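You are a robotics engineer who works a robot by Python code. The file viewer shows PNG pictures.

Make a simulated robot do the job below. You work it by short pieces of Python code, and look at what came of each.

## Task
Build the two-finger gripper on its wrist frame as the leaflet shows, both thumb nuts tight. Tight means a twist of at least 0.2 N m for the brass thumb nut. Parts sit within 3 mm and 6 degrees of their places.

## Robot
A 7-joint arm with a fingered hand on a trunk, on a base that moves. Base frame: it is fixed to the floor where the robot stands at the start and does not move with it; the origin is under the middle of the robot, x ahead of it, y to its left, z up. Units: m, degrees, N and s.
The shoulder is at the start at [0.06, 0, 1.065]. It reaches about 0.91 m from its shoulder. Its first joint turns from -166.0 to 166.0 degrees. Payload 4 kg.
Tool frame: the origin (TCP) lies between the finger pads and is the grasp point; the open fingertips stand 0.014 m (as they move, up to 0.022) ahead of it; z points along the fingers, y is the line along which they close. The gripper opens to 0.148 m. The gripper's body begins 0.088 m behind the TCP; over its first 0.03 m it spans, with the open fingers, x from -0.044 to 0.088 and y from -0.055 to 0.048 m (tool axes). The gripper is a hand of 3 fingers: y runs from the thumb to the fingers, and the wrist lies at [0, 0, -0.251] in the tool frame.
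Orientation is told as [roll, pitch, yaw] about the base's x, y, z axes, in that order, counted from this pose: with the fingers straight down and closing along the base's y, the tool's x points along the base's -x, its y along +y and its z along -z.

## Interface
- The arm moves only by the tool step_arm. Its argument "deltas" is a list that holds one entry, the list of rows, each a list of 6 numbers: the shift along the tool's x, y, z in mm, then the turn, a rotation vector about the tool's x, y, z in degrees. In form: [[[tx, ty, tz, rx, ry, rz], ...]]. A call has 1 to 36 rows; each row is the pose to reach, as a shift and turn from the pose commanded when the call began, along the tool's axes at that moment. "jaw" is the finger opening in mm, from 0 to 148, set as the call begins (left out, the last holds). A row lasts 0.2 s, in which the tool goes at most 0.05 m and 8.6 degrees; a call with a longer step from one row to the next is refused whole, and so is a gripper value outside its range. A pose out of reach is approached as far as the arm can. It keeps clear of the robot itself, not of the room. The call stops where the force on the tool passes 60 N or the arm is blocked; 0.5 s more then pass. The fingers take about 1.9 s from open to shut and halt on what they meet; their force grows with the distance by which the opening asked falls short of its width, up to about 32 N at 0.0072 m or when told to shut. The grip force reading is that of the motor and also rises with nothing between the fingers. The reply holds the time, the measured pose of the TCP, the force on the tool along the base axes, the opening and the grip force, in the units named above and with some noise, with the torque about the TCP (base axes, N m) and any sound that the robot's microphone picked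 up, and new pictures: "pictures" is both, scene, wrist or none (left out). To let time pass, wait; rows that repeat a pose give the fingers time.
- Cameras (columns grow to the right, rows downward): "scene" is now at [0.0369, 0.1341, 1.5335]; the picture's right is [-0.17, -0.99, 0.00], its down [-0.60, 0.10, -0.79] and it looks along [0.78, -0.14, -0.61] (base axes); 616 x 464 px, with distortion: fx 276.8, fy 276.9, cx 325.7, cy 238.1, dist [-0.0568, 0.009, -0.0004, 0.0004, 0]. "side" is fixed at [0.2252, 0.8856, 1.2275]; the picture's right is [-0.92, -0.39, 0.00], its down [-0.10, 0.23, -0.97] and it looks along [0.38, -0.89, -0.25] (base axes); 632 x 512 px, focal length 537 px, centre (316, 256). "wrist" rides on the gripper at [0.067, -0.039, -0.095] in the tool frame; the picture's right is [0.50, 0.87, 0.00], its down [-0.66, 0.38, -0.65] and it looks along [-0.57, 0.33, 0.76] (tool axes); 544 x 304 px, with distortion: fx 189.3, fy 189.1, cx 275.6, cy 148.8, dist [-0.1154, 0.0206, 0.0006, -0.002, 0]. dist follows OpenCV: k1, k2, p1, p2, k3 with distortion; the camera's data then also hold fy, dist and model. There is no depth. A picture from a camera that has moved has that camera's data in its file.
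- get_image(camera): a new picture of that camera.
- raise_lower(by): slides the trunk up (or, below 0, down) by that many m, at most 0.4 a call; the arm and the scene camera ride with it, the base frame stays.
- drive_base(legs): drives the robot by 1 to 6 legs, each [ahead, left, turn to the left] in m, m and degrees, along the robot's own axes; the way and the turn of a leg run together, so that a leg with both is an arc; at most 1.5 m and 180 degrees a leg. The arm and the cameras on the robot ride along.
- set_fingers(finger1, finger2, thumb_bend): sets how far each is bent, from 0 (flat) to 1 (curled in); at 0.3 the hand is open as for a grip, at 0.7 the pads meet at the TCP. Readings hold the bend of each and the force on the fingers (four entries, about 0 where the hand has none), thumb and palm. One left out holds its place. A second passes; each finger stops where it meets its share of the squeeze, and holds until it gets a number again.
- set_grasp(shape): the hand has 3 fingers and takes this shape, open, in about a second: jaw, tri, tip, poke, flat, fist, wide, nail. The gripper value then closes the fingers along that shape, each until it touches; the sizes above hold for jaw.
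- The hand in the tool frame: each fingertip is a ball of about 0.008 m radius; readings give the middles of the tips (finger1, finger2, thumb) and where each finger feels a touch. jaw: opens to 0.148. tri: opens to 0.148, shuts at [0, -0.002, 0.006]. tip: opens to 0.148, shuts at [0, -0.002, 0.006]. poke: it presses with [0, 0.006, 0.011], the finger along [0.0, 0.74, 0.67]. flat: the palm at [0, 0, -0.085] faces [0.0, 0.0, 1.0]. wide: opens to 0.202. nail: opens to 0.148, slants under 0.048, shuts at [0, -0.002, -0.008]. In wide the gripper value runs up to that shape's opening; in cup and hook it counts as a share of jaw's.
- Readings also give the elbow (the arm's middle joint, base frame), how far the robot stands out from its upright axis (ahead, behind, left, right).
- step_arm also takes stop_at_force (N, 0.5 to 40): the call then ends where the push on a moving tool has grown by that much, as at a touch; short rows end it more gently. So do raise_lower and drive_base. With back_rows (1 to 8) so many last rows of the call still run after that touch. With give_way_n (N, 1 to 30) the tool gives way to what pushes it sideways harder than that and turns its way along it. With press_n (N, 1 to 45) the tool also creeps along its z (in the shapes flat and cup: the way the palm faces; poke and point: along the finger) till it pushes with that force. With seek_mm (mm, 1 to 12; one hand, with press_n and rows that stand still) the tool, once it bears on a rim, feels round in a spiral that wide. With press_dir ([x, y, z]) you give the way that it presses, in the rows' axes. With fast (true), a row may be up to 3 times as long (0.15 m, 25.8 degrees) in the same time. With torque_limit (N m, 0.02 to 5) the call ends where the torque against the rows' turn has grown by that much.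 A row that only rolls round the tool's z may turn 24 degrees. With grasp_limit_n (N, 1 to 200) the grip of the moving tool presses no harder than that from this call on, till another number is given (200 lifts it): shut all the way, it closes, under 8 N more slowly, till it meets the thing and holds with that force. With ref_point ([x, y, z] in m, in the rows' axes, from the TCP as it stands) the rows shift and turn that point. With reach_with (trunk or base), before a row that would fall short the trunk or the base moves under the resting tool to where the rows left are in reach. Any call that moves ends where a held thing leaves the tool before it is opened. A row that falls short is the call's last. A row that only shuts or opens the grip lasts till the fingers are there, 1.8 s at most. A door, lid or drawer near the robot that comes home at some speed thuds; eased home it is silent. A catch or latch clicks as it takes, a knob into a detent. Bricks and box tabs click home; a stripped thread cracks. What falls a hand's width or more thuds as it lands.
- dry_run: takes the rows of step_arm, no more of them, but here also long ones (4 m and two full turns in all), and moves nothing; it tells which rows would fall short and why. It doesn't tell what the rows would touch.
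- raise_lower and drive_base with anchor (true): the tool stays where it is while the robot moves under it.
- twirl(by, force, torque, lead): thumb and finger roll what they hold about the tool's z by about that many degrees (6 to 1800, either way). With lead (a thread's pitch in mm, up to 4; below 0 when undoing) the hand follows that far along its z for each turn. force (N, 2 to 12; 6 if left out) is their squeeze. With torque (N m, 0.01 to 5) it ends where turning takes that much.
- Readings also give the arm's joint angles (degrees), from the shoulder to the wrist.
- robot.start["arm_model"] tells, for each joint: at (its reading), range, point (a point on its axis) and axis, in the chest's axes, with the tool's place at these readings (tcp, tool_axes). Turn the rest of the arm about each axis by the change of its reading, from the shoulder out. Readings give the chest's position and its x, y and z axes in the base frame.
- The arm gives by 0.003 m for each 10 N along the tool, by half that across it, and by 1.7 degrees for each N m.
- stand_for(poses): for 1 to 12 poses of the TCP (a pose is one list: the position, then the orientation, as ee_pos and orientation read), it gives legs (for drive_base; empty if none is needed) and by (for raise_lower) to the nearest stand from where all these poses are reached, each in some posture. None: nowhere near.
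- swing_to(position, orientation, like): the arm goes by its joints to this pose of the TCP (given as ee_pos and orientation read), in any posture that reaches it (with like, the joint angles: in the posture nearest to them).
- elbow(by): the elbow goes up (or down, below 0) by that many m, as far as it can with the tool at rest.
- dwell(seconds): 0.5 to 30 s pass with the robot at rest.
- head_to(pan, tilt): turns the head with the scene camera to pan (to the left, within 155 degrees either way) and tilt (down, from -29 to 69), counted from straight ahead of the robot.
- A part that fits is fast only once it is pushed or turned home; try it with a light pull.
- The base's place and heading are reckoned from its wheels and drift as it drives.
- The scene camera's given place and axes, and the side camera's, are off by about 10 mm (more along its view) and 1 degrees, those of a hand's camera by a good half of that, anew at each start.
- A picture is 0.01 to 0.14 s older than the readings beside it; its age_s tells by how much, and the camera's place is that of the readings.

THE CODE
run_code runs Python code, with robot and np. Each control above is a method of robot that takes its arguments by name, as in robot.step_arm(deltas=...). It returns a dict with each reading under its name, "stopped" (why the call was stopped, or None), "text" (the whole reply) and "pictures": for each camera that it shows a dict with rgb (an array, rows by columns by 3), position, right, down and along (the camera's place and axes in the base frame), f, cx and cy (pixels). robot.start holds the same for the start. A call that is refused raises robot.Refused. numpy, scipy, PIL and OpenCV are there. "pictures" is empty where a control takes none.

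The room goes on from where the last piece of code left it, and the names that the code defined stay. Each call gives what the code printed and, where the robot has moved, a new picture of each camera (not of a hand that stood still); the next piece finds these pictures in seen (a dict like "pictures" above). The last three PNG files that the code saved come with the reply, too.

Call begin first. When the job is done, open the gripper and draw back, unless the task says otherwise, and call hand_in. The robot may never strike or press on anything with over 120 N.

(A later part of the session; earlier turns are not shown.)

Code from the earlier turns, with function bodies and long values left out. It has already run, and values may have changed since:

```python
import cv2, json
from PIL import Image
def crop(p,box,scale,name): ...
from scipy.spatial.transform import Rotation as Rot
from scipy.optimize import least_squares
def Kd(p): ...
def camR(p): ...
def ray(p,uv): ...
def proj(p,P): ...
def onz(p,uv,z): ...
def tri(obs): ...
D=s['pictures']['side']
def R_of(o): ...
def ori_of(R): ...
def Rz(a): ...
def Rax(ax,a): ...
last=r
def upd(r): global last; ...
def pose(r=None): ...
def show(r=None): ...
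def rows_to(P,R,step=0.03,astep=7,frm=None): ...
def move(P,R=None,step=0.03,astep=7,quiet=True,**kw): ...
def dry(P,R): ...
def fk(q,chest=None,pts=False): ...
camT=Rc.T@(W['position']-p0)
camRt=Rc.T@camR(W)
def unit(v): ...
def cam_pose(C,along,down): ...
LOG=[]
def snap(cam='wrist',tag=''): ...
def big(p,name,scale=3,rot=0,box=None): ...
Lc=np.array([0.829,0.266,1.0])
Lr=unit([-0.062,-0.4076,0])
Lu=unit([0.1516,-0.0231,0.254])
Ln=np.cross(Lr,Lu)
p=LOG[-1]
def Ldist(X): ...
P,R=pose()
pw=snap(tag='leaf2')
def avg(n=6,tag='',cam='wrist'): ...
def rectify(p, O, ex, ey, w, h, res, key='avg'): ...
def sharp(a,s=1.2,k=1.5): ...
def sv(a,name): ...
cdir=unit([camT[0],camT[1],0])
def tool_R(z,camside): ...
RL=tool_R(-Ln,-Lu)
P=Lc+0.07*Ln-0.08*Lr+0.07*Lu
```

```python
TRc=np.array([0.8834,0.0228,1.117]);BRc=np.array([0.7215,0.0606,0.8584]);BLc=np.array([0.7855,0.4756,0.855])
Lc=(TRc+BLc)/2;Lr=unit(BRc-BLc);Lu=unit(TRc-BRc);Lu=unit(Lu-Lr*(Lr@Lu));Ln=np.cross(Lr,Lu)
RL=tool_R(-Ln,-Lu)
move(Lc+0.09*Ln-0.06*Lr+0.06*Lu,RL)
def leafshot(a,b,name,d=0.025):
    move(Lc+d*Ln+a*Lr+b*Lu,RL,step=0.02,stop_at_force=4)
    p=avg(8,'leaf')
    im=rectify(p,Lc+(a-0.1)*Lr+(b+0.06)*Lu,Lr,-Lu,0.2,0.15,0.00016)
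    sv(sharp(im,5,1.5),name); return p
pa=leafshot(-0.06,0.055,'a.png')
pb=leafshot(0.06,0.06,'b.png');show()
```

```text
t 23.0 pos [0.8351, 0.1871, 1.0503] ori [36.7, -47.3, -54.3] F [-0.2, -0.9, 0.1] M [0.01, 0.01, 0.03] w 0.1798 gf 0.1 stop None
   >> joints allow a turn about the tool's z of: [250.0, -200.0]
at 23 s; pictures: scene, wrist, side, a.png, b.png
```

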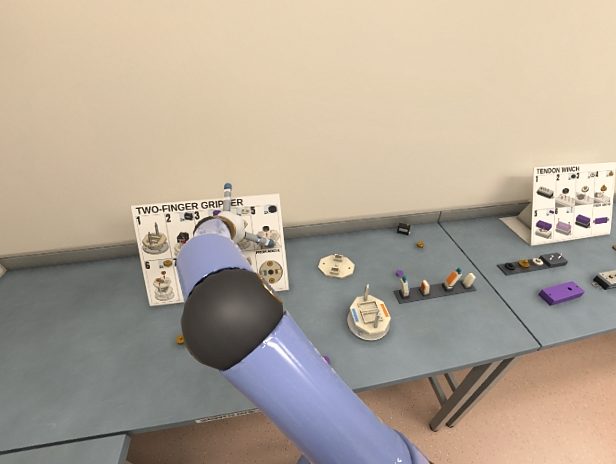

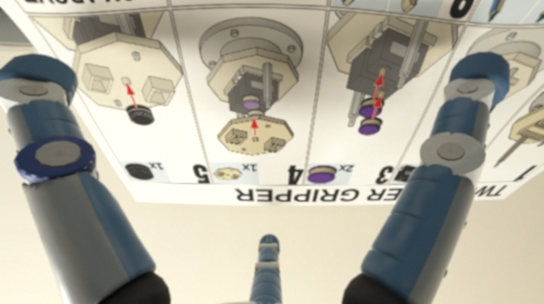

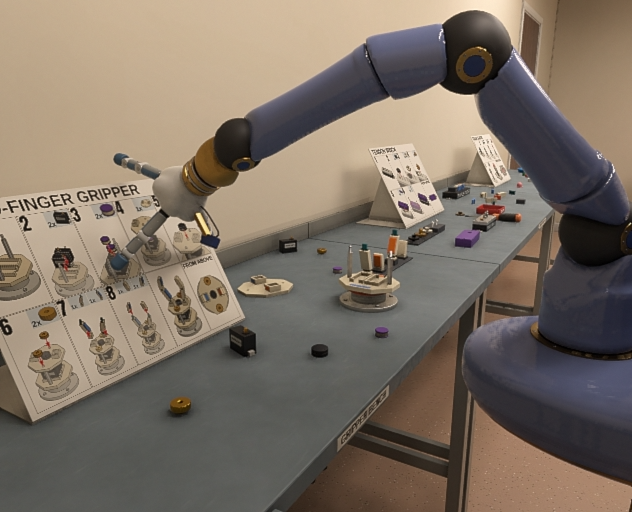

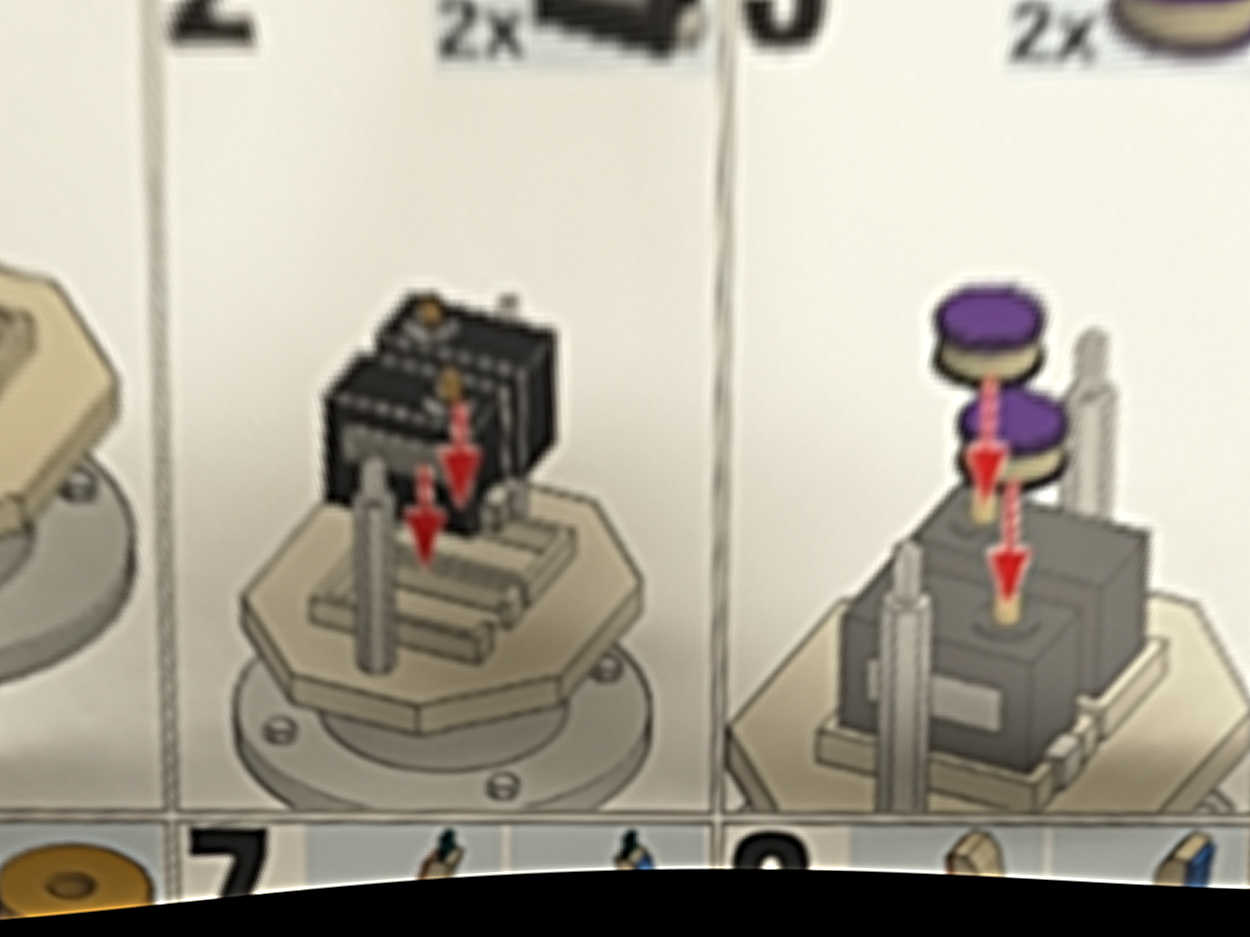

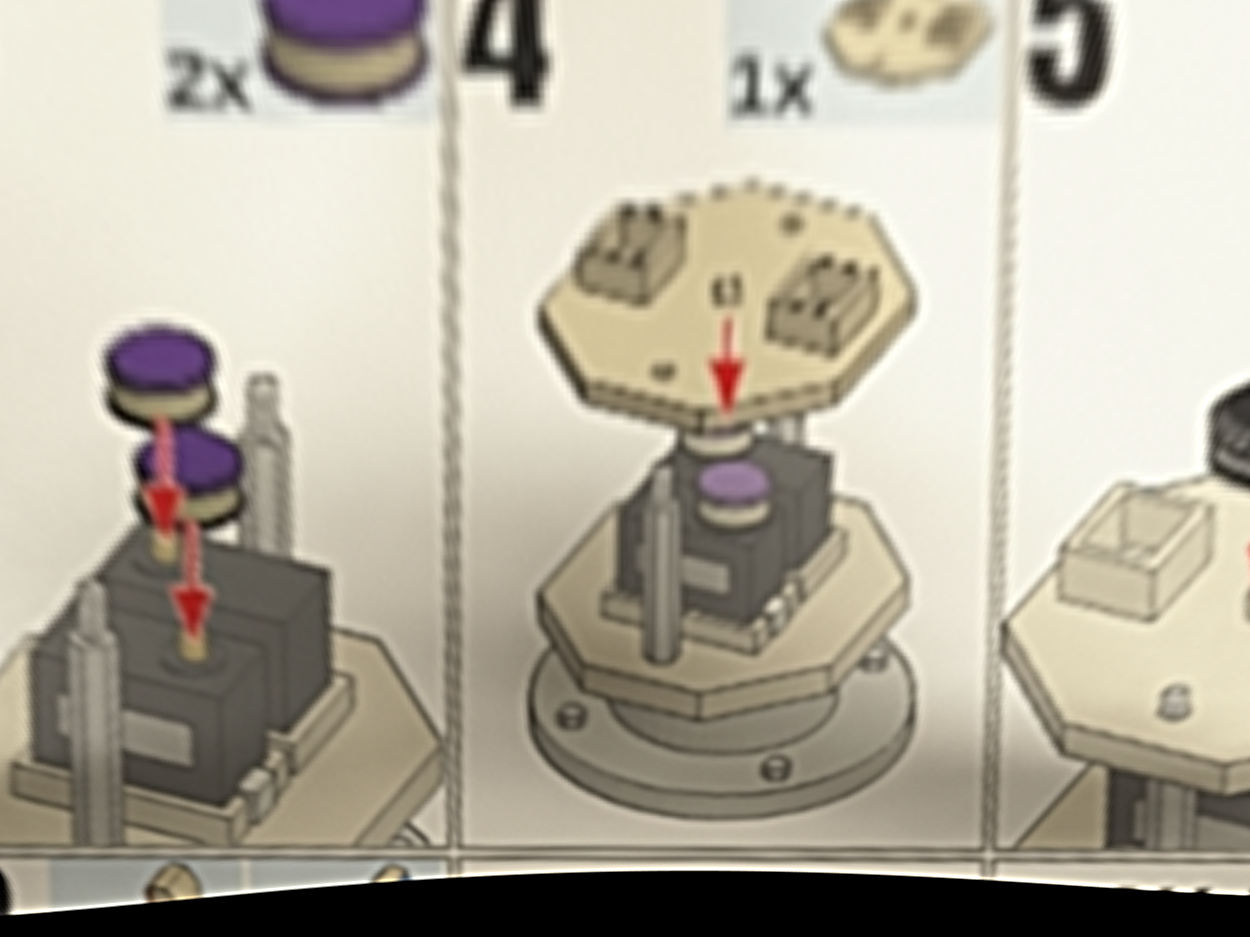

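```python
pc=leafshot(0.15,0.06,'a.png',d=0.02)
pd=leafshot(0.12,-0.058,'b.png',d=0.02)
pe=leafshot(-0.03,-0.058,'c.png',d=0.02);show()
```

```text
t 39.1 pos [0.7888, 0.2873, 0.9474] ori [36.7, -47.9, -54.5] F [0.3, 0.3, 0.1] M [0.03, 0.0, 0.02] w 0.1798 gf 0.0 stop None
   >> joints allow a turn about the tool's z of: [230.0, -220.0]
at 39 s; pictures: scene, wrist, side, a.png, b.png, c.png
```

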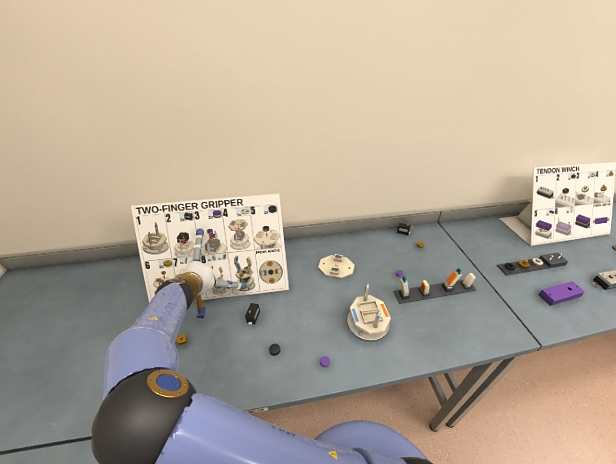

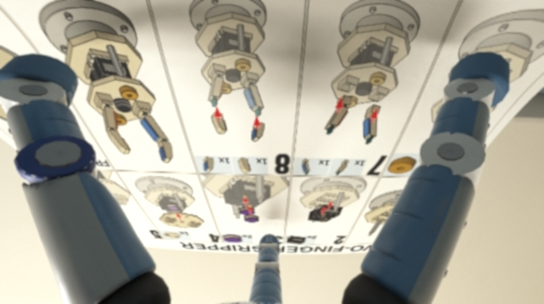

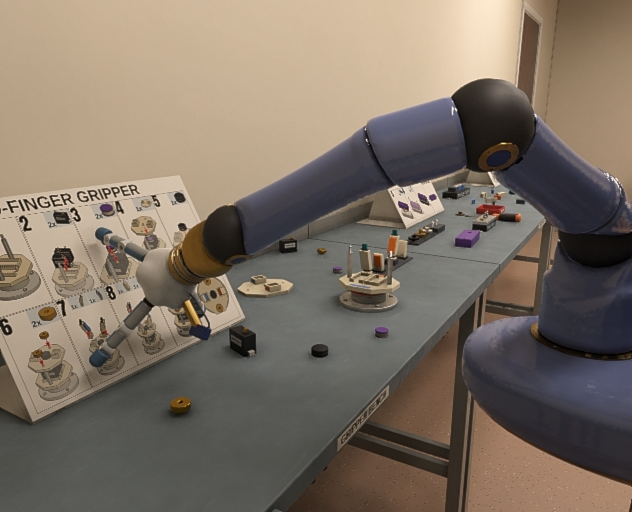

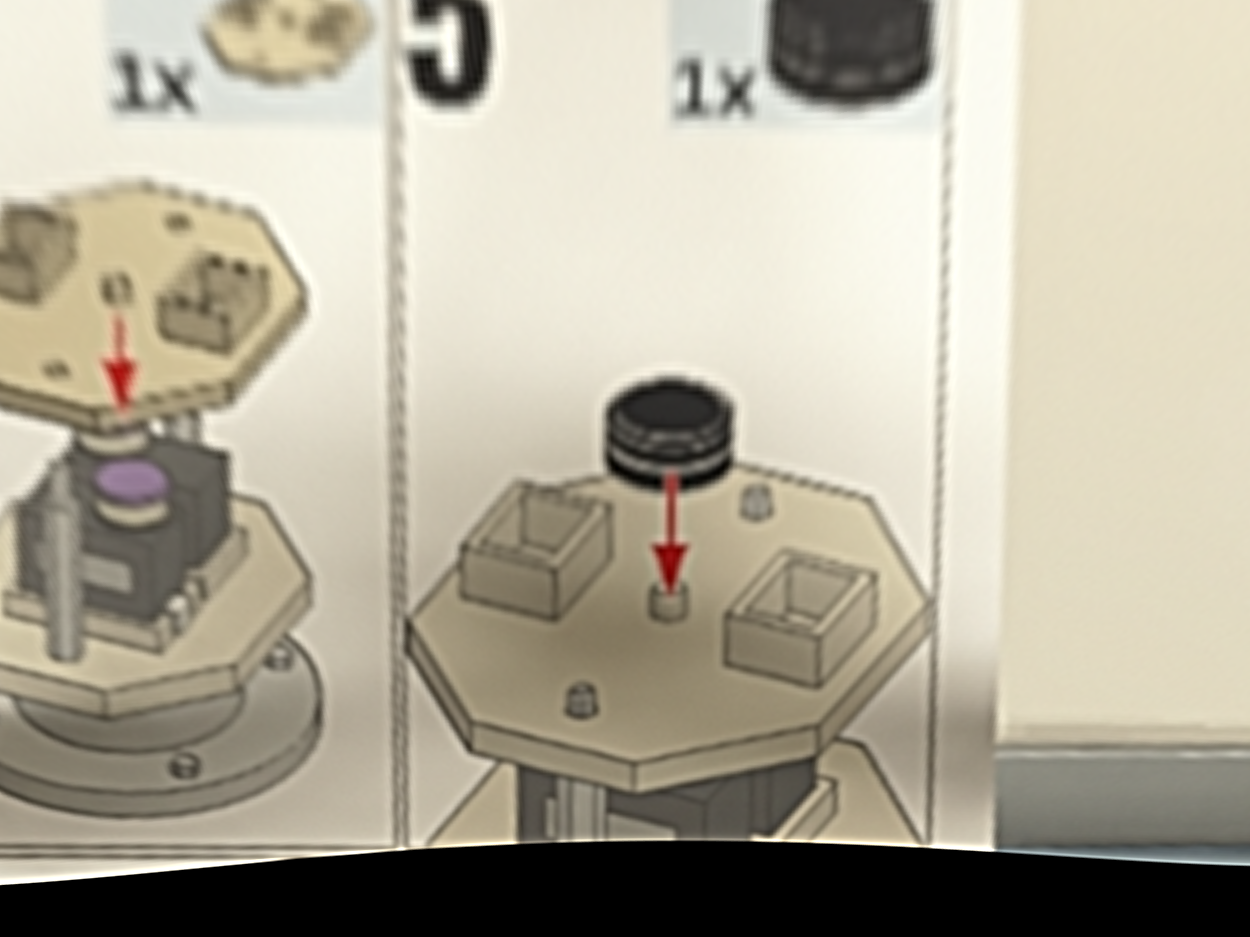

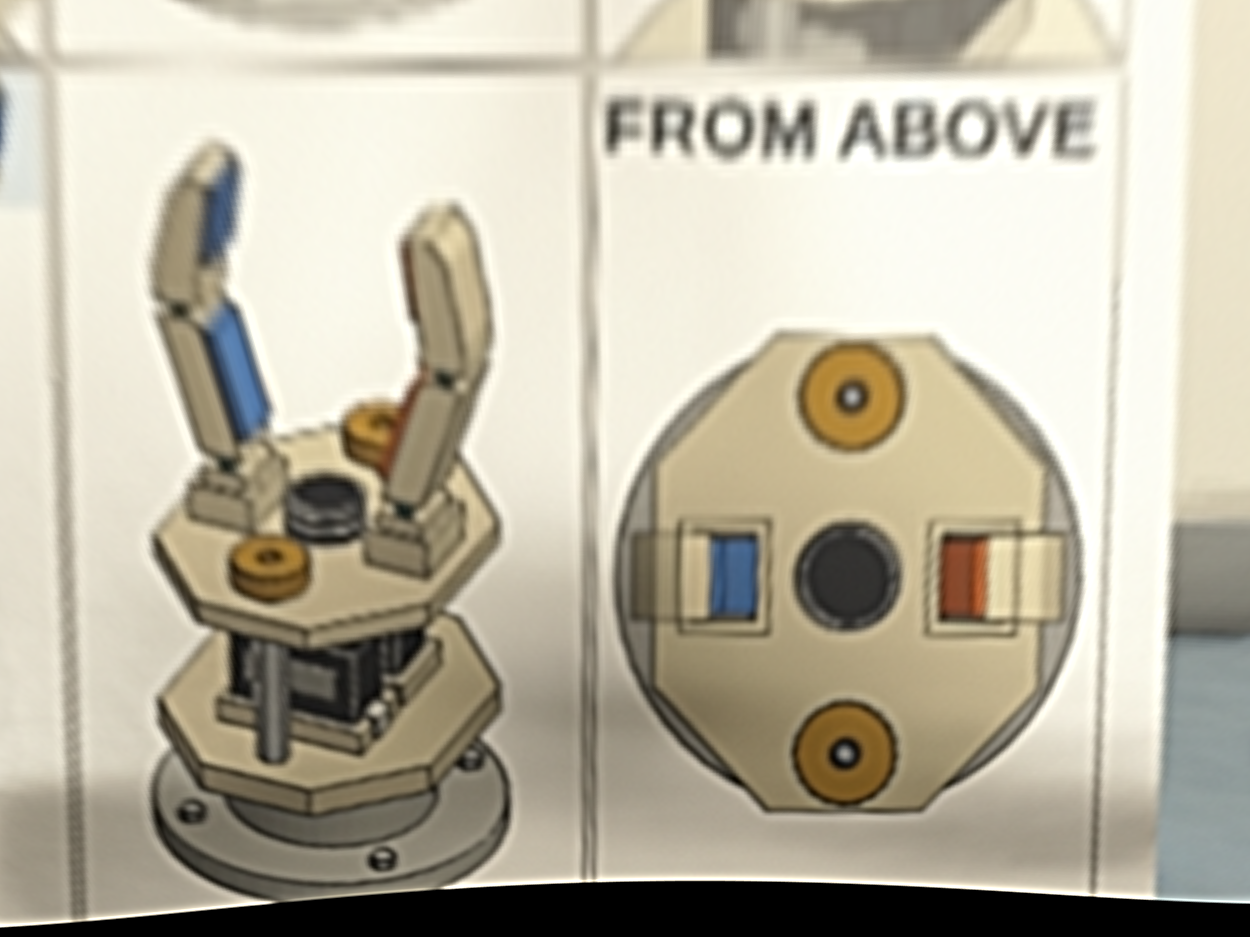

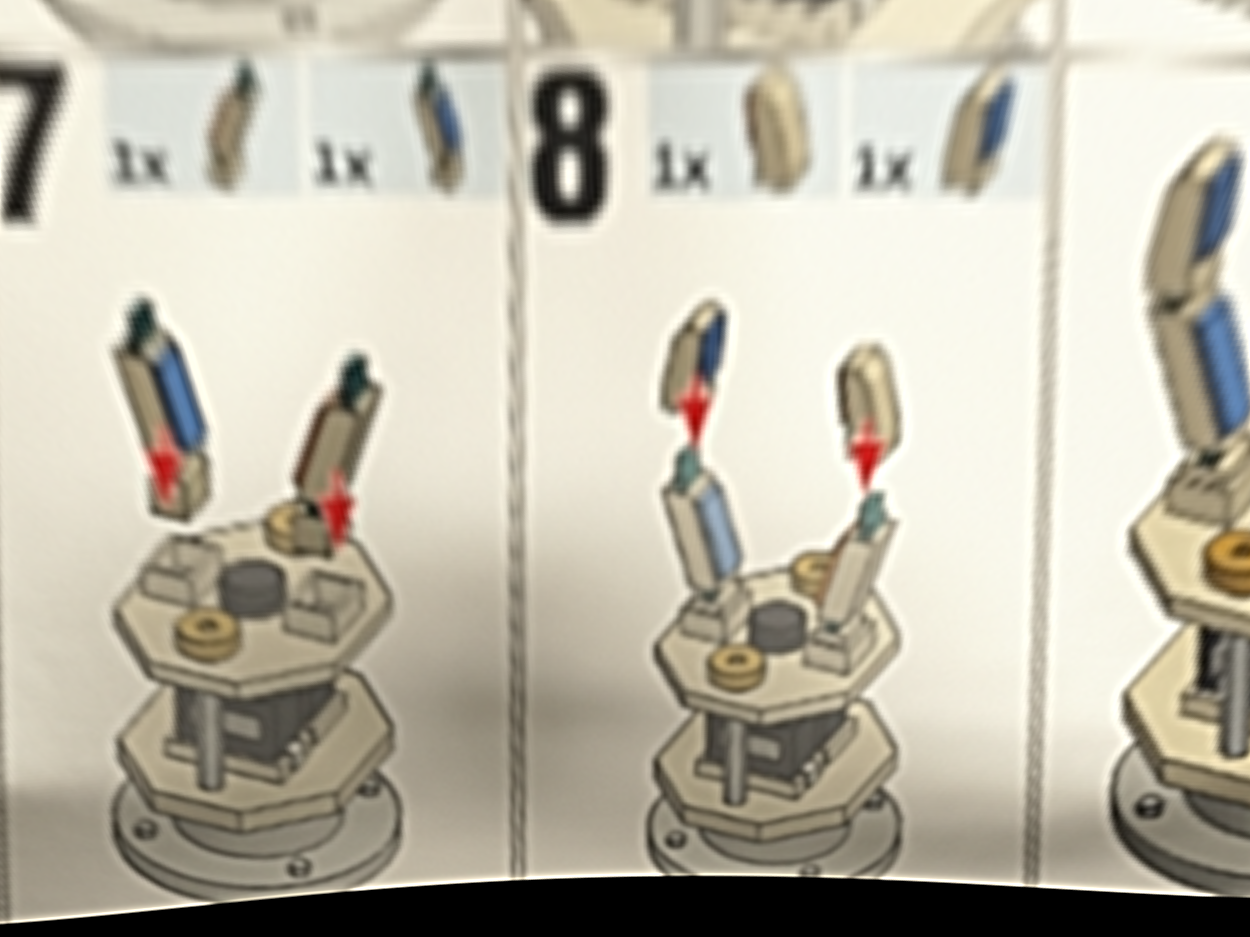

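```python
P,R=pose()
move(P+0.08*Ln+np.array([0,0,0.08]),R)
move([0.6,0.15,1.08],[0,0,-39])
print(last['elbow'],last['joint angles'])
r=upd(robot.elbow(by=0.2));print(last['elbow'],last['joint angles'])
move([0.56,-0.12,1.02],[0,0,-39],quiet=False)
print(last['elbow'],last['joint angles'])
p=avg(6,'frame');big(sharp(p['avg'],1.2,1).astype(np.uint8),'a.png',3,180)
```

```text
[0.2809, 0.0984, 1.3612] [-46.4, 22.8, -29.7, 82.6, 11.5, 77.6, -43.9]
[0.279, 0.1009, 1.3606] [-46.3, 22.9, -29.7, 82.4, 11.5, 77.8, -43.9]
t 45.7 pos [0.5627, -0.1196, 1.0222] ori [0.0, 0.2, -39.0] F [0.5, -0.2, -0.2] M [0.03, -0.01, -0.01] w 0.1798 gf 0.0 stop None
   >> joints allow a turn about the tool's z of: [290.0, -100.0]
[0.2884, 0.0232, 1.3703] [-20.0, 20.5, -36.6, 97.6, 13.4, 66.5, -80.4]
at 46 s; pictures: scene, wrist, side, a.png
```

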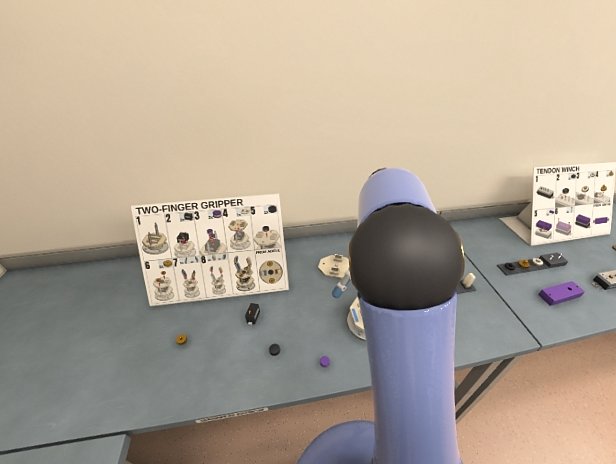

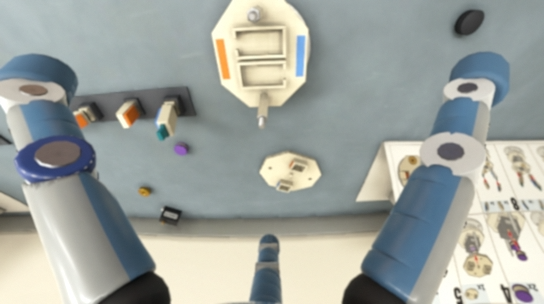

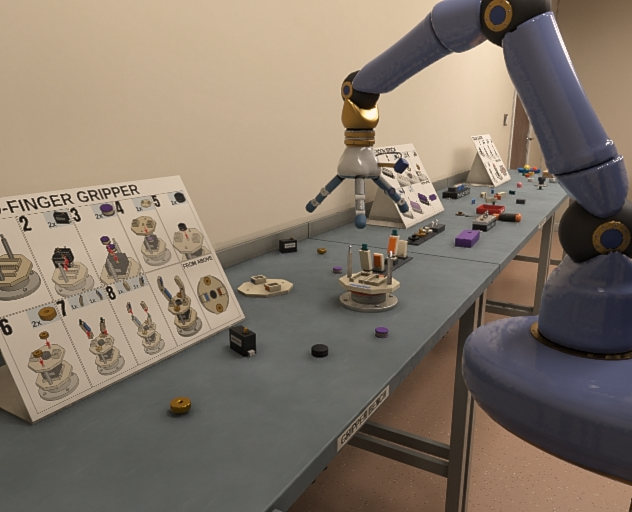

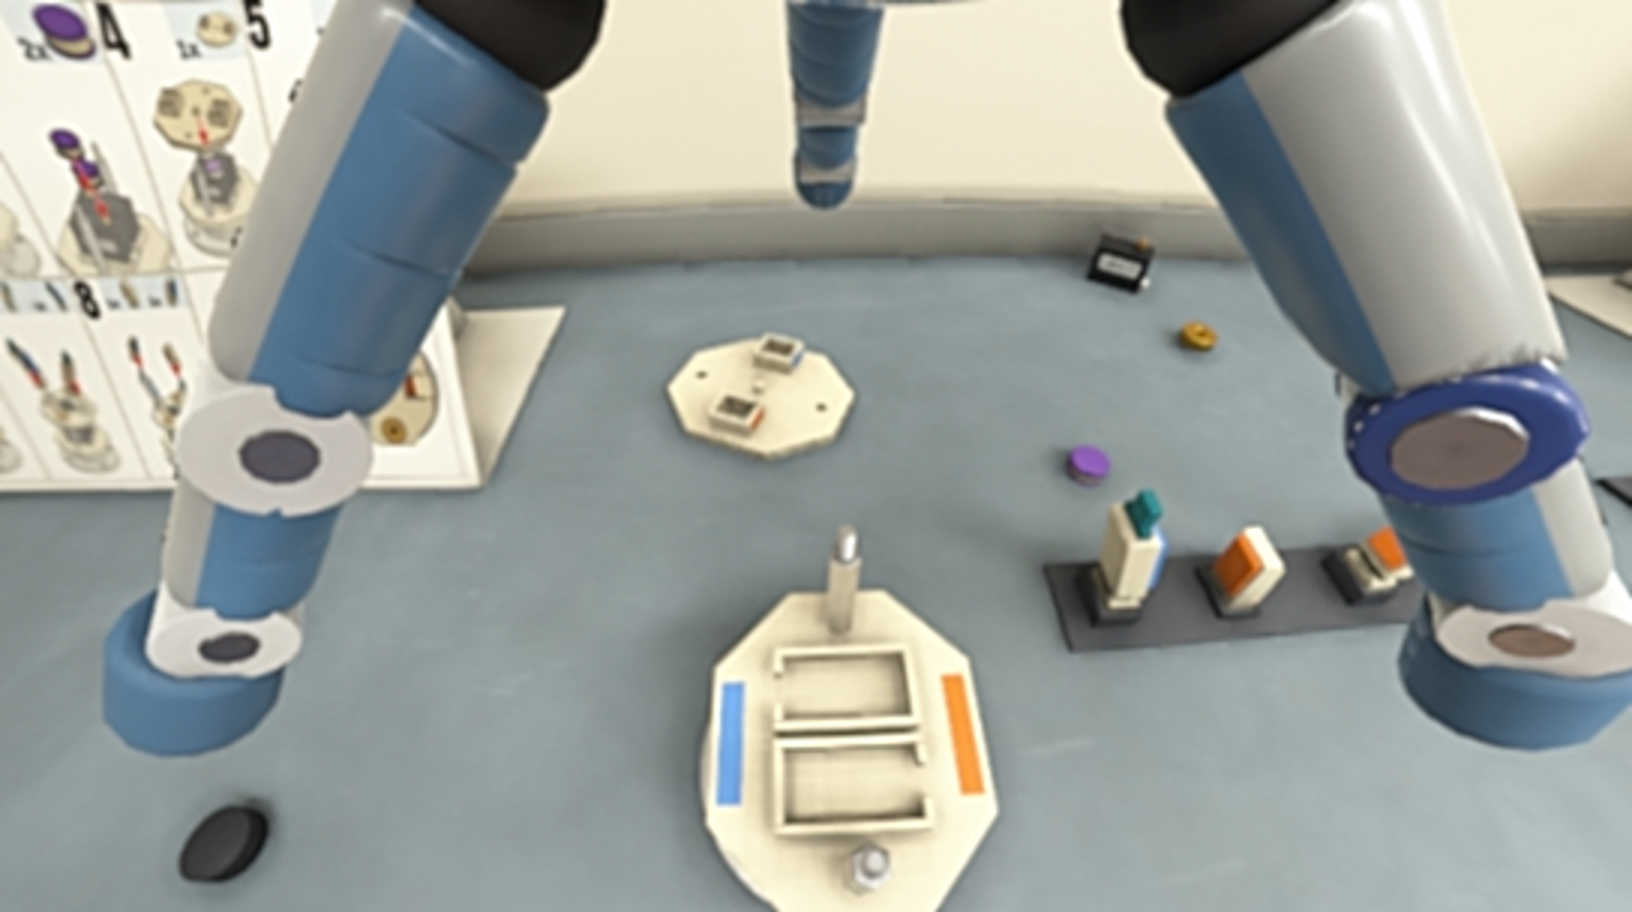

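```python
Fc=np.array([0.54,-0.125,0.905])
CAL=[]
def camside(yaw): return R_of([0,0,yaw])@cdir
def view(yaw,z,back=0,tilt=0,side=0,tag='cal',C=None):
    C=Fc if C is None else C
    c=camside(yaw); sdir=np.cross([0,0,1],c)
    R=Rax(sdir,tilt)@R_of([0,0,yaw])
    P=np.array([C[0],C[1],z])+c*back+sdir*side
    r=move(P,R); upd(robot.dwell(seconds=0.5))
    p=avg(4,tag); return p
for a in [(20,1.01,0.02),(20,1.05,0.09,0,0.03),(-39,1.01,0.0),(-39,1.06,-0.03,-20),(-39,1.04,0.1,12,-0.03),(-90,1.01,0.02),(-130,1.05,0.08,0,-0.04),(-130,1.01,0.0),(-175,1.06,-0.03,-20),(-219,1.01,0.01),(-219,1.05,0.08,0,0.03),(-260,1.01,0.02)]:
    CAL.append(view(*a)); print(a,last['ee_pos'],last['orientation'],last['joint angles'])
def mosaic(ims,cols,name,scale=1):
    ims=[np.clip(i,0,255).astype(np.uint8) for i in ims]
    while len(ims)%cols: ims.append(np.zeros_like(ims[0]))
    m=np.vstack([np.hstack(ims[i:i+cols]) for i in range(0,len(ims),cols)])
    if scale!=1: m=cv2.resize(m,None,fx=scale,fy=scale,interpolation=cv2.INTER_CUBIC)
    Image.fromarray(m).save(name)
mosaic([p['avg'] for p in CAL],3,'a.png')
```

```text
(20, 1.01, 0.02) [0.5244, -0.1423, 1.0077] [-0.2, -0.3, 19.9] [-10.6, 14.9, -28.3, 105.6, 8.2, 61.2, -139.8]
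(20, 1.05, 0.09, 0, 0.03) [0.5047, -0.212, 1.0512] [-0.2, -0.2, 19.9] [-2.1, 15.2, -30.6, 97.5, 8.4, 69.4, -149.5]
(-39, 1.01, 0.0) [0.54, -0.1258, 1.0092] [-0.1, 0.2, -38.8] [-20.1, 18.0, -37.3, 103.2, 12.1, 63.0, -81.6]
(-39, 1.06, -0.03, -20) [0.5697, -0.1301, 1.0597] [-9.8, 17.6, -40.5] [-12.5, 37.1, -36.5, 68.9, 14.3, 99.3, -81.9]
(-39, 1.04, 0.1, 12, -0.03) [0.4457, -0.0779, 1.0406] [5.7, -10.6, -39.4] [-29.6, -15.4, -33.1, 129.6, -10.3, 51.8, -57.9]
(-90, 1.01, 0.02) [0.5301, -0.1048, 1.0093] [0.2, -0.1, -90.1] [-25.1, 15.1, -39.3, 107.0, 10.7, 61.5, -27.3]
(-130, 1.05, 0.08, 0, -0.04) [0.5942, -0.0575, 1.0511] [-0.4, -0.1, -129.8] [-31.6, 23.3, -42.6, 90.2, 16.4, 73.3, 17.2]
(-130, 1.01, 0.0) [0.539, -0.1247, 1.0077] [0.0, 0.0, -130.3] [-27.5, 19.7, -46.5, 103.7, 15.9, 63.3, 6.6]
(-175, 1.06, -0.03, -20) [0.5155, -0.1414, 1.0621] [-9.8, 17.4, -176.5] [-25.3, 5.7, -53.5, 110.8, 26.7, 61.5, 36.0]
(-219, 1.01, 0.01) [0.5523, -0.1246, 1.0082] [-0.3, -0.1, 141.3] [-35.0, 26.1, -58.3, 101.4, 24.4, 66.2, 88.8]
(-219, 1.05, 0.08, 0, 0.03) [0.6223, -0.1099, 1.0487] [0.0, -0.1, 140.8] [-29.0, 34.7, -54.3, 80.6, 28.1, 79.0, 94.4]
(-260, 1.01, 0.02) [0.5515, -0.1395, 1.0131] [0.1, 0.1, 100.1] [-37.5, 31.9, -67.7, 99.3, 31.2, 70.4, 122.7]
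at 71 s; pictures: scene, wrist, side, a.png
```

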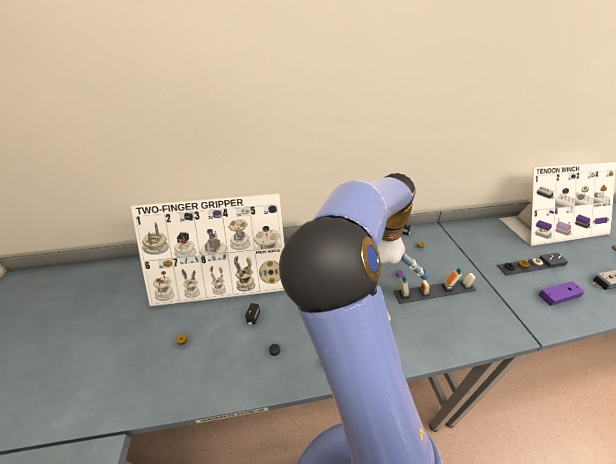

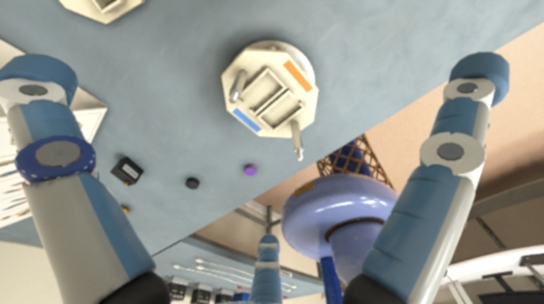

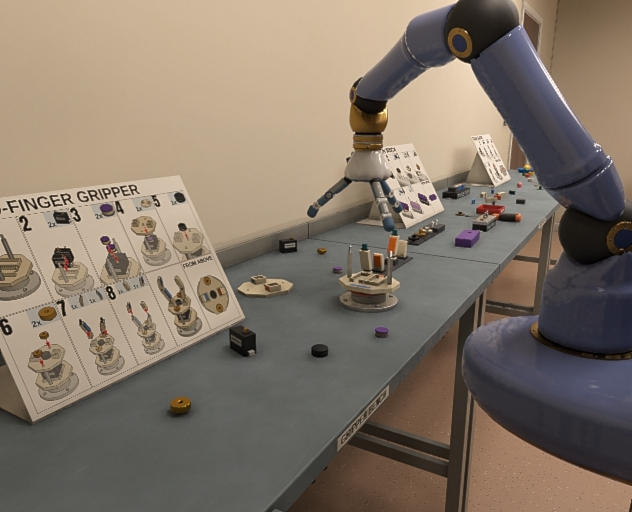

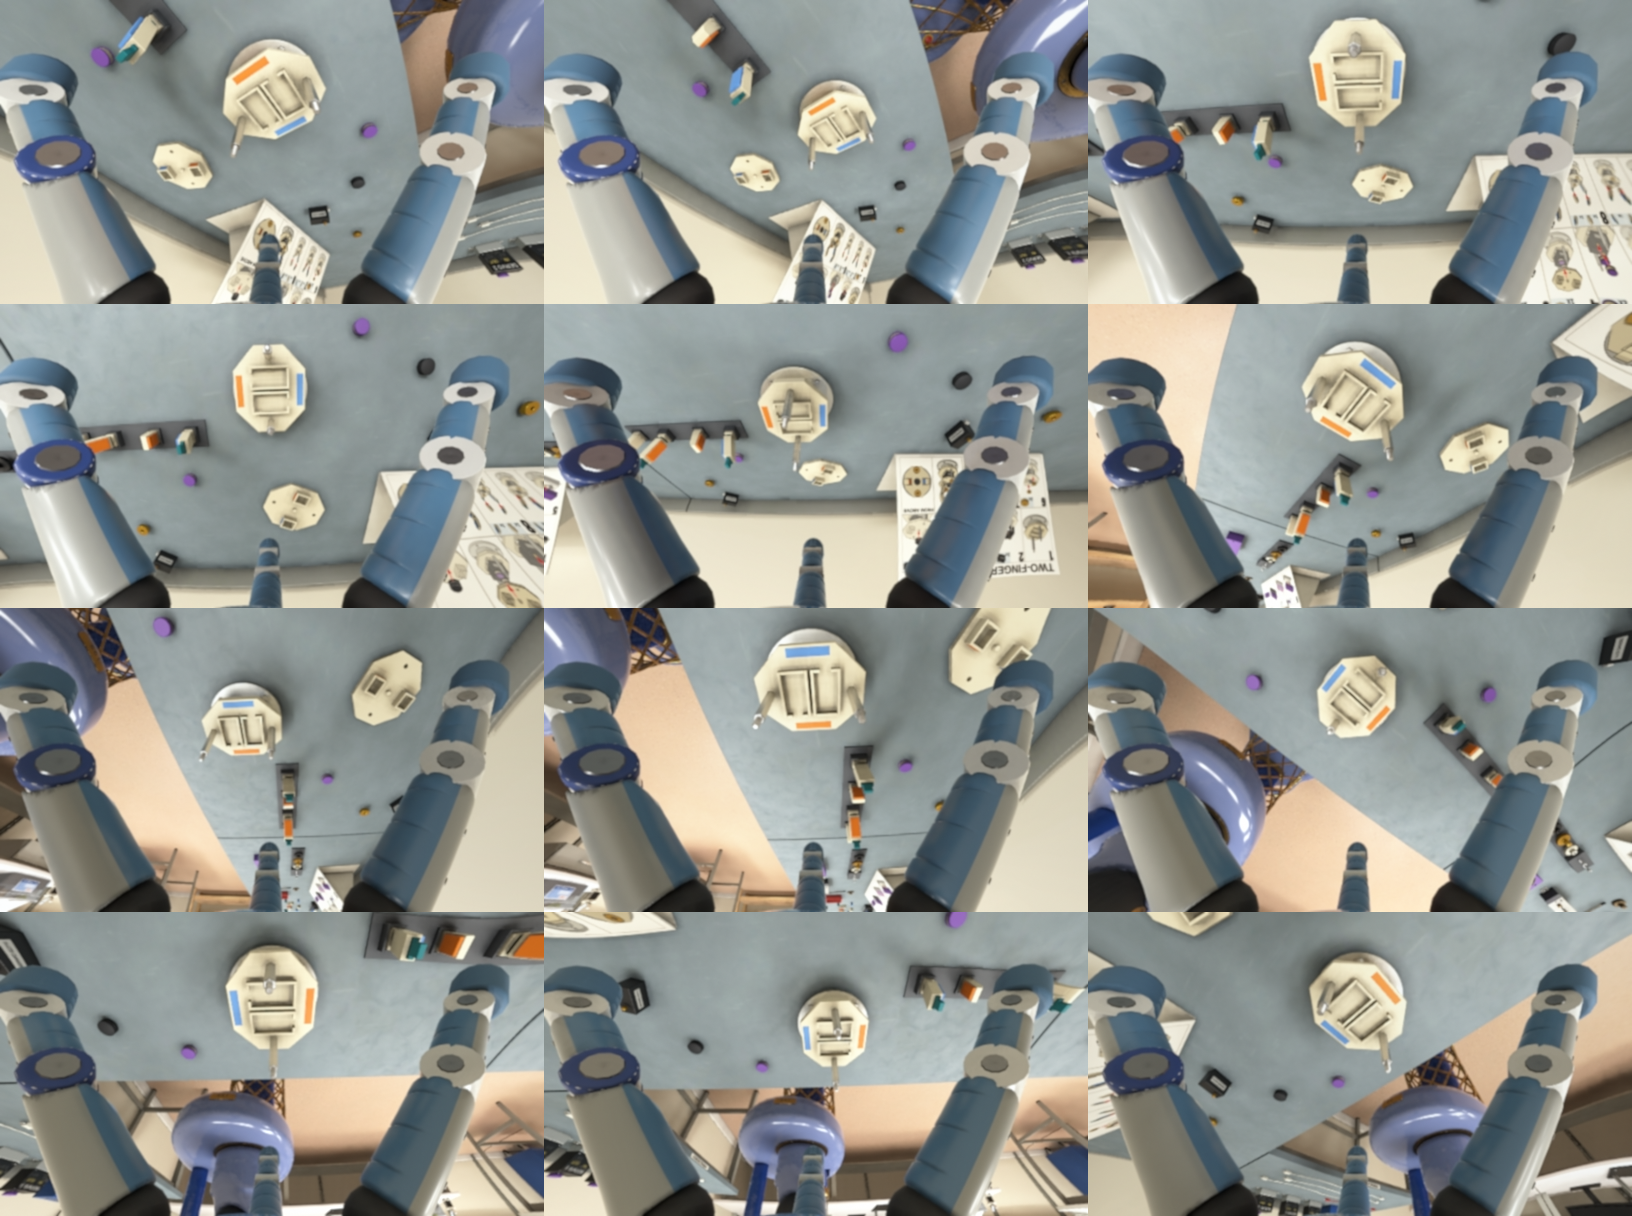

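```python
from scipy import ndimage as ndi
def score(a,kind):
    a=np.array(a,float);r,g,b=a[...,0],a[...,1],a[...,2];t=a.sum(-1)+1
    if kind=='blue': return (b-r)/t*3-0.3
    if kind=='orange': return (r-b)/t*3-0.5
    if kind=='purple': return ((r+b)/2-g)/t*3-0.13
    if kind=='dark': return (85-t/3)/85
    if kind=='brass': return (r-b)/t*3-0.4
    if kind=='teal': return (g-r)/t*3-0.4
def blob(p,kind,guess,rad=14,amin=8):
    a=p.get('avg',p['rgb']);sc=score(a,kind);lab,n=ndi.label(sc>0)
    best=None
    for i,sl in enumerate(ndi.find_objects(lab)):
        m=lab[sl]==i+1
        if m.sum()<amin or m.sum()>2500: continue
        if sl[0].start==0 or sl[1].start==0: continue
        yy,xx=np.nonzero(m);w=np.minimum(sc[sl][m],0.5*sc[sl][m].max())
        c=np.array([(xx*w).sum()/w.sum()+sl[1].start,(yy*w).sum()/w.sum()+sl[0].start])
        d=np.linalg.norm(c-guess)
        if d<rad and(best is None or d<best[0]): best=(d,c,m.sum())
    return None if best is None else best[1]
Xb,_=tri([(CAL[2],(309,80)),(CAL[7],(263,44)),(CAL[9],(234,96))]);Xo,_=tri([(CAL[2],(231,81)),(CAL[7],(270,117)),(CAL[9],(309,94))])
Xs1,_=tri([(CAL[0],(369,130)),(CAL[3],(361,22)),(CAL[9],(188,140))]);Xs2,_=tri([(CAL[0],(101,56)),(CAL[3],(190,176)),(CAL[7],(361,158))])
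Xp,_=tri([(CAL[0],(357,182)),(CAL[3],(426,62)),(CAL[9],(107,114))])
F0={'blue':(Xb,'blue'),'orange':(Xo,'orange'),'s1':(Xs1,'purple'),'s2':(Xs2,'purple'),'pad':(Xp,'dark')}
print(F0)
OBS=[]
for i,p in enumerate(CAL):
    for n,(X,k) in F0.items():
        if (X-p['position'])@p['along']<0.05: continue
        g=proj(p,X);c=blob(p,k,g,9)
        if c is not None: OBS.append((i,n,c))
print(len(OBS))
names=list(F0)
def withcam(p,t,Rm):
    P,R=p['tcp'];q=dict(p);q['position']=P+R@t;M=R@Rm;q['right'],q['down'],q['along']=M.T;return q
def res(x,wt=True):
    t=camT+x[:3];Rm=camRt@Rot.from_rotvec(x[3:6]).as_matrix();X=x[6:].reshape(-1,3)
    return np.concatenate([(proj(withcam(CAL[i],t,Rm),X[names.index(n)])-c)*(1 if n in('blue','orange') or not wt else 0.6) for i,n,c in OBS])
x0=np.r_[np.zeros(6),np.concatenate([F0[n][0] for n in names])]
o=least_squares(res,x0,loss='soft_l1',f_scale=0.5,x_scale=0.01)
print(o.x[:3],np.degrees(o.x[3:6]),o.x[6:].reshape(-1,3));e=res(o.x,False).reshape(-1,2);print(e.std(0))
for i in range(len(CAL)): print(i,[(n,np.round(ee,1).tolist()) for (j,n,c),ee in zip(OBS,e) if j==i])
for p in CAL[:12]:
    P,R=p['tcp'];print(R.T@(p['position']-P),Rot.from_matrix(camRt.T@R.T@camR(p)).as_rotvec(degrees=True), (fk(p['q'])[0]-P)*1000)
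```

```text
{'blue': (array([ 0.541 , -0.0823,  0.908 ]), 'blue'), 'orange': (array([ 0.5295, -0.1647,  0.905 ]), 'orange'), 's1': (array([0.4673, 0.0249, 0.866 ]), 'purple'), 's2': (array([ 0.6679, -0.302 ,  0.8689]), 'purple'), 'pad': (array([0.5365, 0.1334, 0.8668]), 'dark')}
49
[0.0022 0.0049 0.0059] [ 0.1961 -0.064   0.6562] [[ 0.5423 -0.0827  0.8947]
 [ 0.5313 -0.1663  0.8942]
 [ 0.4651  0.0294  0.8565]
 [ 0.6717 -0.3051  0.8566]
 [ 0.5369  0.1433  0.8512]]
[0.4074 0.5189]
0 [('blue', [-0.3, 0.1]), ('orange', [-0.7, -0.1]), ('s1', [0.1, 0.0]), ('s2', [0.4, -0.0]), ('pad', [0.2, 0.2])]
1 [('blue', [0.4, 0.1]), ('orange', [0.3, -0.1]), ('s1', [0.3, 0.1]), ('s2', [0.6, 0.1]), ('pad', [0.5, 0.4])]
2 [('blue', [-0.0, -0.1]), ('orange', [-0.0, -0.1]), ('s2', [-0.2, -0.6]), ('pad', [-0.5, -0.0])]
3 [('blue', [-0.1, 0.1]), ('orange', [-0.0, 0.3]), ('s1', [-0.2, -0.1]), ('s2', [0.1, 0.2]), ('pad', [-0.1, -0.4])]
4 [('blue', [0.3, 0.4]), ('orange', [0.4, 0.2]), ('s1', [-0.1, 0.4]), ('s2', [-1.4, -0.2]), ('pad', [-0.3, -0.2])]
5 [('blue', [-0.4, 0.8]), ('orange', [-0.3, 0.6]), ('s2', [-0.5, 0.4])]
6 [('blue', [-0.1, -0.7]), ('orange', [-0.4, -0.7]), ('s1', [-0.3, -0.3]), ('s2', [-0.0, -0.2])]
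7 [('blue', [0.3, -1.3]), ('orange', [0.3, -0.6]), ('s2', [0.8, 0.1])]
8 [('blue', [-0.2, 0.0]), ('orange', [-0.1, 0.1]), ('s1', [0.1, -0.2]), ('s2', [0.7, -0.3])]
9 [('blue', [0.2, 1.7]), ('orange', [0.1, 1.8]), ('s1', [0.2, 0.3]), ('pad', [-0.1, 0.4])]
10 [('blue', [-0.1, -0.1]), ('orange', [-0.1, -0.4]), ('s1', [-0.1, -0.3]), ('pad', [-0.6, -0.2])]
11 [('blue', [1.0, -0.6]), ('s1', [0.2, -0.5]), ('pad', [-0.4, -0.3])]
[ 0.0677 -0.0371 -0.0953] [-0.0253  0.1045  0.0169] [-0.252   1.4945  1.062 ]
[ 0.0672 -0.0386 -0.0946] [-0.0999  0.1064  0.0691] [-0.917   0.9169  0.6972]
[ 0.0676 -0.0383 -0.0961] [0.0488 0.0498 0.0005] [-0.7414  0.2073  0.6177]
[ 0.0683 -0.0384 -0.0941] [ 0.1608 -0.097  -0.1045] [-0.7986  0.8163  0.8866]
[ 0.0681 -0.0389 -0.0947] [ 0.0318 -0.2311  0.0573] [-0.7922  0.9775  1.0216]
[ 0.0673 -0.0397 -0.0943] [ 0.1145 -0.0611  0.0032] [-1.4484 -0.918   0.7859]
[ 0.068  -0.0395 -0.0945] [ 0.1823 -0.0564 -0.0149] [-0.9355  1.7195  0.2377]
[ 0.0676 -0.0387 -0.0945] [-0.0722  0.0718  0.0491] [-0.2384  0.9098  1.6372]
[ 0.0675 -0.0397 -0.0952] [ 0.01   -0.0165 -0.0468] [-0.2428  0.6053  1.2427]
[ 0.0659 -0.0406 -0.0946] [-0.023   0.0817  0.1528] [-1.7927  1.6815 -0.0497]
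[ 0.0669 -0.0409 -0.0937] [-0.0893 -0.0895  0.067 ] [-0.0991  1.561  -0.5607]
[ 0.0674 -0.0392 -0.0953] [-0.0219 -0.0816 -0.041 ] [-0.3831 -0.3825  0.9123]
at 71 s; pictures: none, as the robot has not moved
```

```python
def corr(p,dt,dR):
    q=dict(p);M=camR(p);q['position']=p['position']+M@dt;q['right'],q['down'],q['along']=(M@dR).T;return q
def res2(x,wt=True):
    dR=Rot.from_rotvec(x[3:6]).as_matrix();X=x[6:].reshape(-1,3)
    return np.concatenate([(proj(corr(CAL[i],x[:3],dR),X[names.index(n)])-c)*(1 if n in('blue','orange') or not wt else 0.6) for i,n,c in OBS])
o2=least_squares(res2,x0,loss='soft_l1',f_scale=0.5,x_scale=0.01)
print(o2.x[:3],np.degrees(o2.x[3:6]),o2.x[6:].reshape(-1,3));e=res2(o2.x,False).reshape(-1,2);print(e.std(0))
for i in range(len(CAL)): print(i,[(n,np.round(ee,1).tolist()) for (j,n,c),ee in zip(OBS,e) if j==i])
for i in range(5):
    r=upd(robot.dwell(seconds=0.5));p=robot.get_image(camera='wrist')['pictures']['wrist'];print(r['ee_pos'],r['orientation'],p['position'],p['along'])
```

```text
[ 0.0063 -0.0025  0.0005] [0.1307 0.164  0.2323] [[ 0.5419 -0.0815  0.8964]
 [ 0.5314 -0.1658  0.8959]
 [ 0.4628  0.0309  0.858 ]
 [ 0.6733 -0.3038  0.8587]
 [ 0.5344  0.1461  0.853 ]]
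[0.6717 0.6615]
0 [('blue', [-1.8, -0.2]), ('orange', [-2.3, -0.3]), ('s1', [-1.1, -0.3]), ('s2', [-0.1, -0.1]), ('pad', [-0.7, -0.0])]
1 [('blue', [-0.4, -0.1]), ('orange', [-0.5, -0.3]), ('s1', [-0.1, -0.2]), ('s2', [0.2, 0.1]), ('pad', [0.1, 0.2])]
2 [('blue', [-0.3, -0.3]), ('orange', [0.2, -0.5]), ('s2', [0.1, -1.3]), ('pad', [-1.1, -0.1])]
3 [('blue', [0.2, 0.8]), ('orange', [0.1, 0.8]), ('s1', [0.2, 0.3]), ('s2', [0.1, 0.5]), ('pad', [0.4, 0.2])]
4 [('blue', [1.1, 0.7]), ('orange', [1.2, 0.5]), ('s1', [0.9, 0.3]), ('s2', [-0.3, -0.2]), ('pad', [1.1, 0.1])]
5 [('blue', [0.6, 1.0]), ('orange', [0.4, 0.8]), ('s2', [-0.0, 0.7])]
6 [('blue', [-0.2, -0.5]), ('orange', [-0.6, -0.4]), ('s1', [-0.6, -0.1]), ('s2', [-0.2, 0.4])]
7 [('blue', [-0.7, -2.1]), ('orange', [-0.7, -1.2]), ('s2', [0.0, -0.2])]
8 [('blue', [-0.3, -0.4]), ('orange', [-0.4, -0.2]), ('s1', [-0.2, -0.4]), ('s2', [0.0, -0.4])]
9 [('blue', [0.7, 1.7]), ('orange', [0.5, 1.8]), ('s1', [0.7, 0.5]), ('pad', [0.2, 0.8])]
10 [('blue', [0.2, 0.3]), ('orange', [0.3, 0.1]), ('s1', [0.3, 0.1]), ('pad', [-0.2, 0.3])]
11 [('blue', [0.9, -0.3]), ('s1', [0.4, -0.5]), ('pad', [0.1, -0.5])]
[0.5515, -0.1395, 1.0132] [0.1, 0.1, 100.1] [ 0.6021 -0.1987  1.1084] [-0.4217  0.4996 -0.7567]
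[0.5515, -0.1395, 1.0132] [0.1, 0.1, 100.1] [ 0.6021 -0.1987  1.1084] [-0.4217  0.4996 -0.7567]
[0.5515, -0.1395, 1.0132] [0.1, 0.1, 100.1] [ 0.6021 -0.1987  1.1084] [-0.4217  0.4996 -0.7567]
[0.5515, -0.1395, 1.0132] [0.1, 0.1, 100.1] [ 0.6021 -0.1987  1.1084] [-0.4217  0.4996 -0.7567]
[0.5515, -0.1395, 1.0132] [0.1, 0.1, 100.1] [ 0.6021 -0.1987  1.1084] [-0.4217  0.4996 -0.7567]
at 73 s; pictures: scene, wrist, side
```

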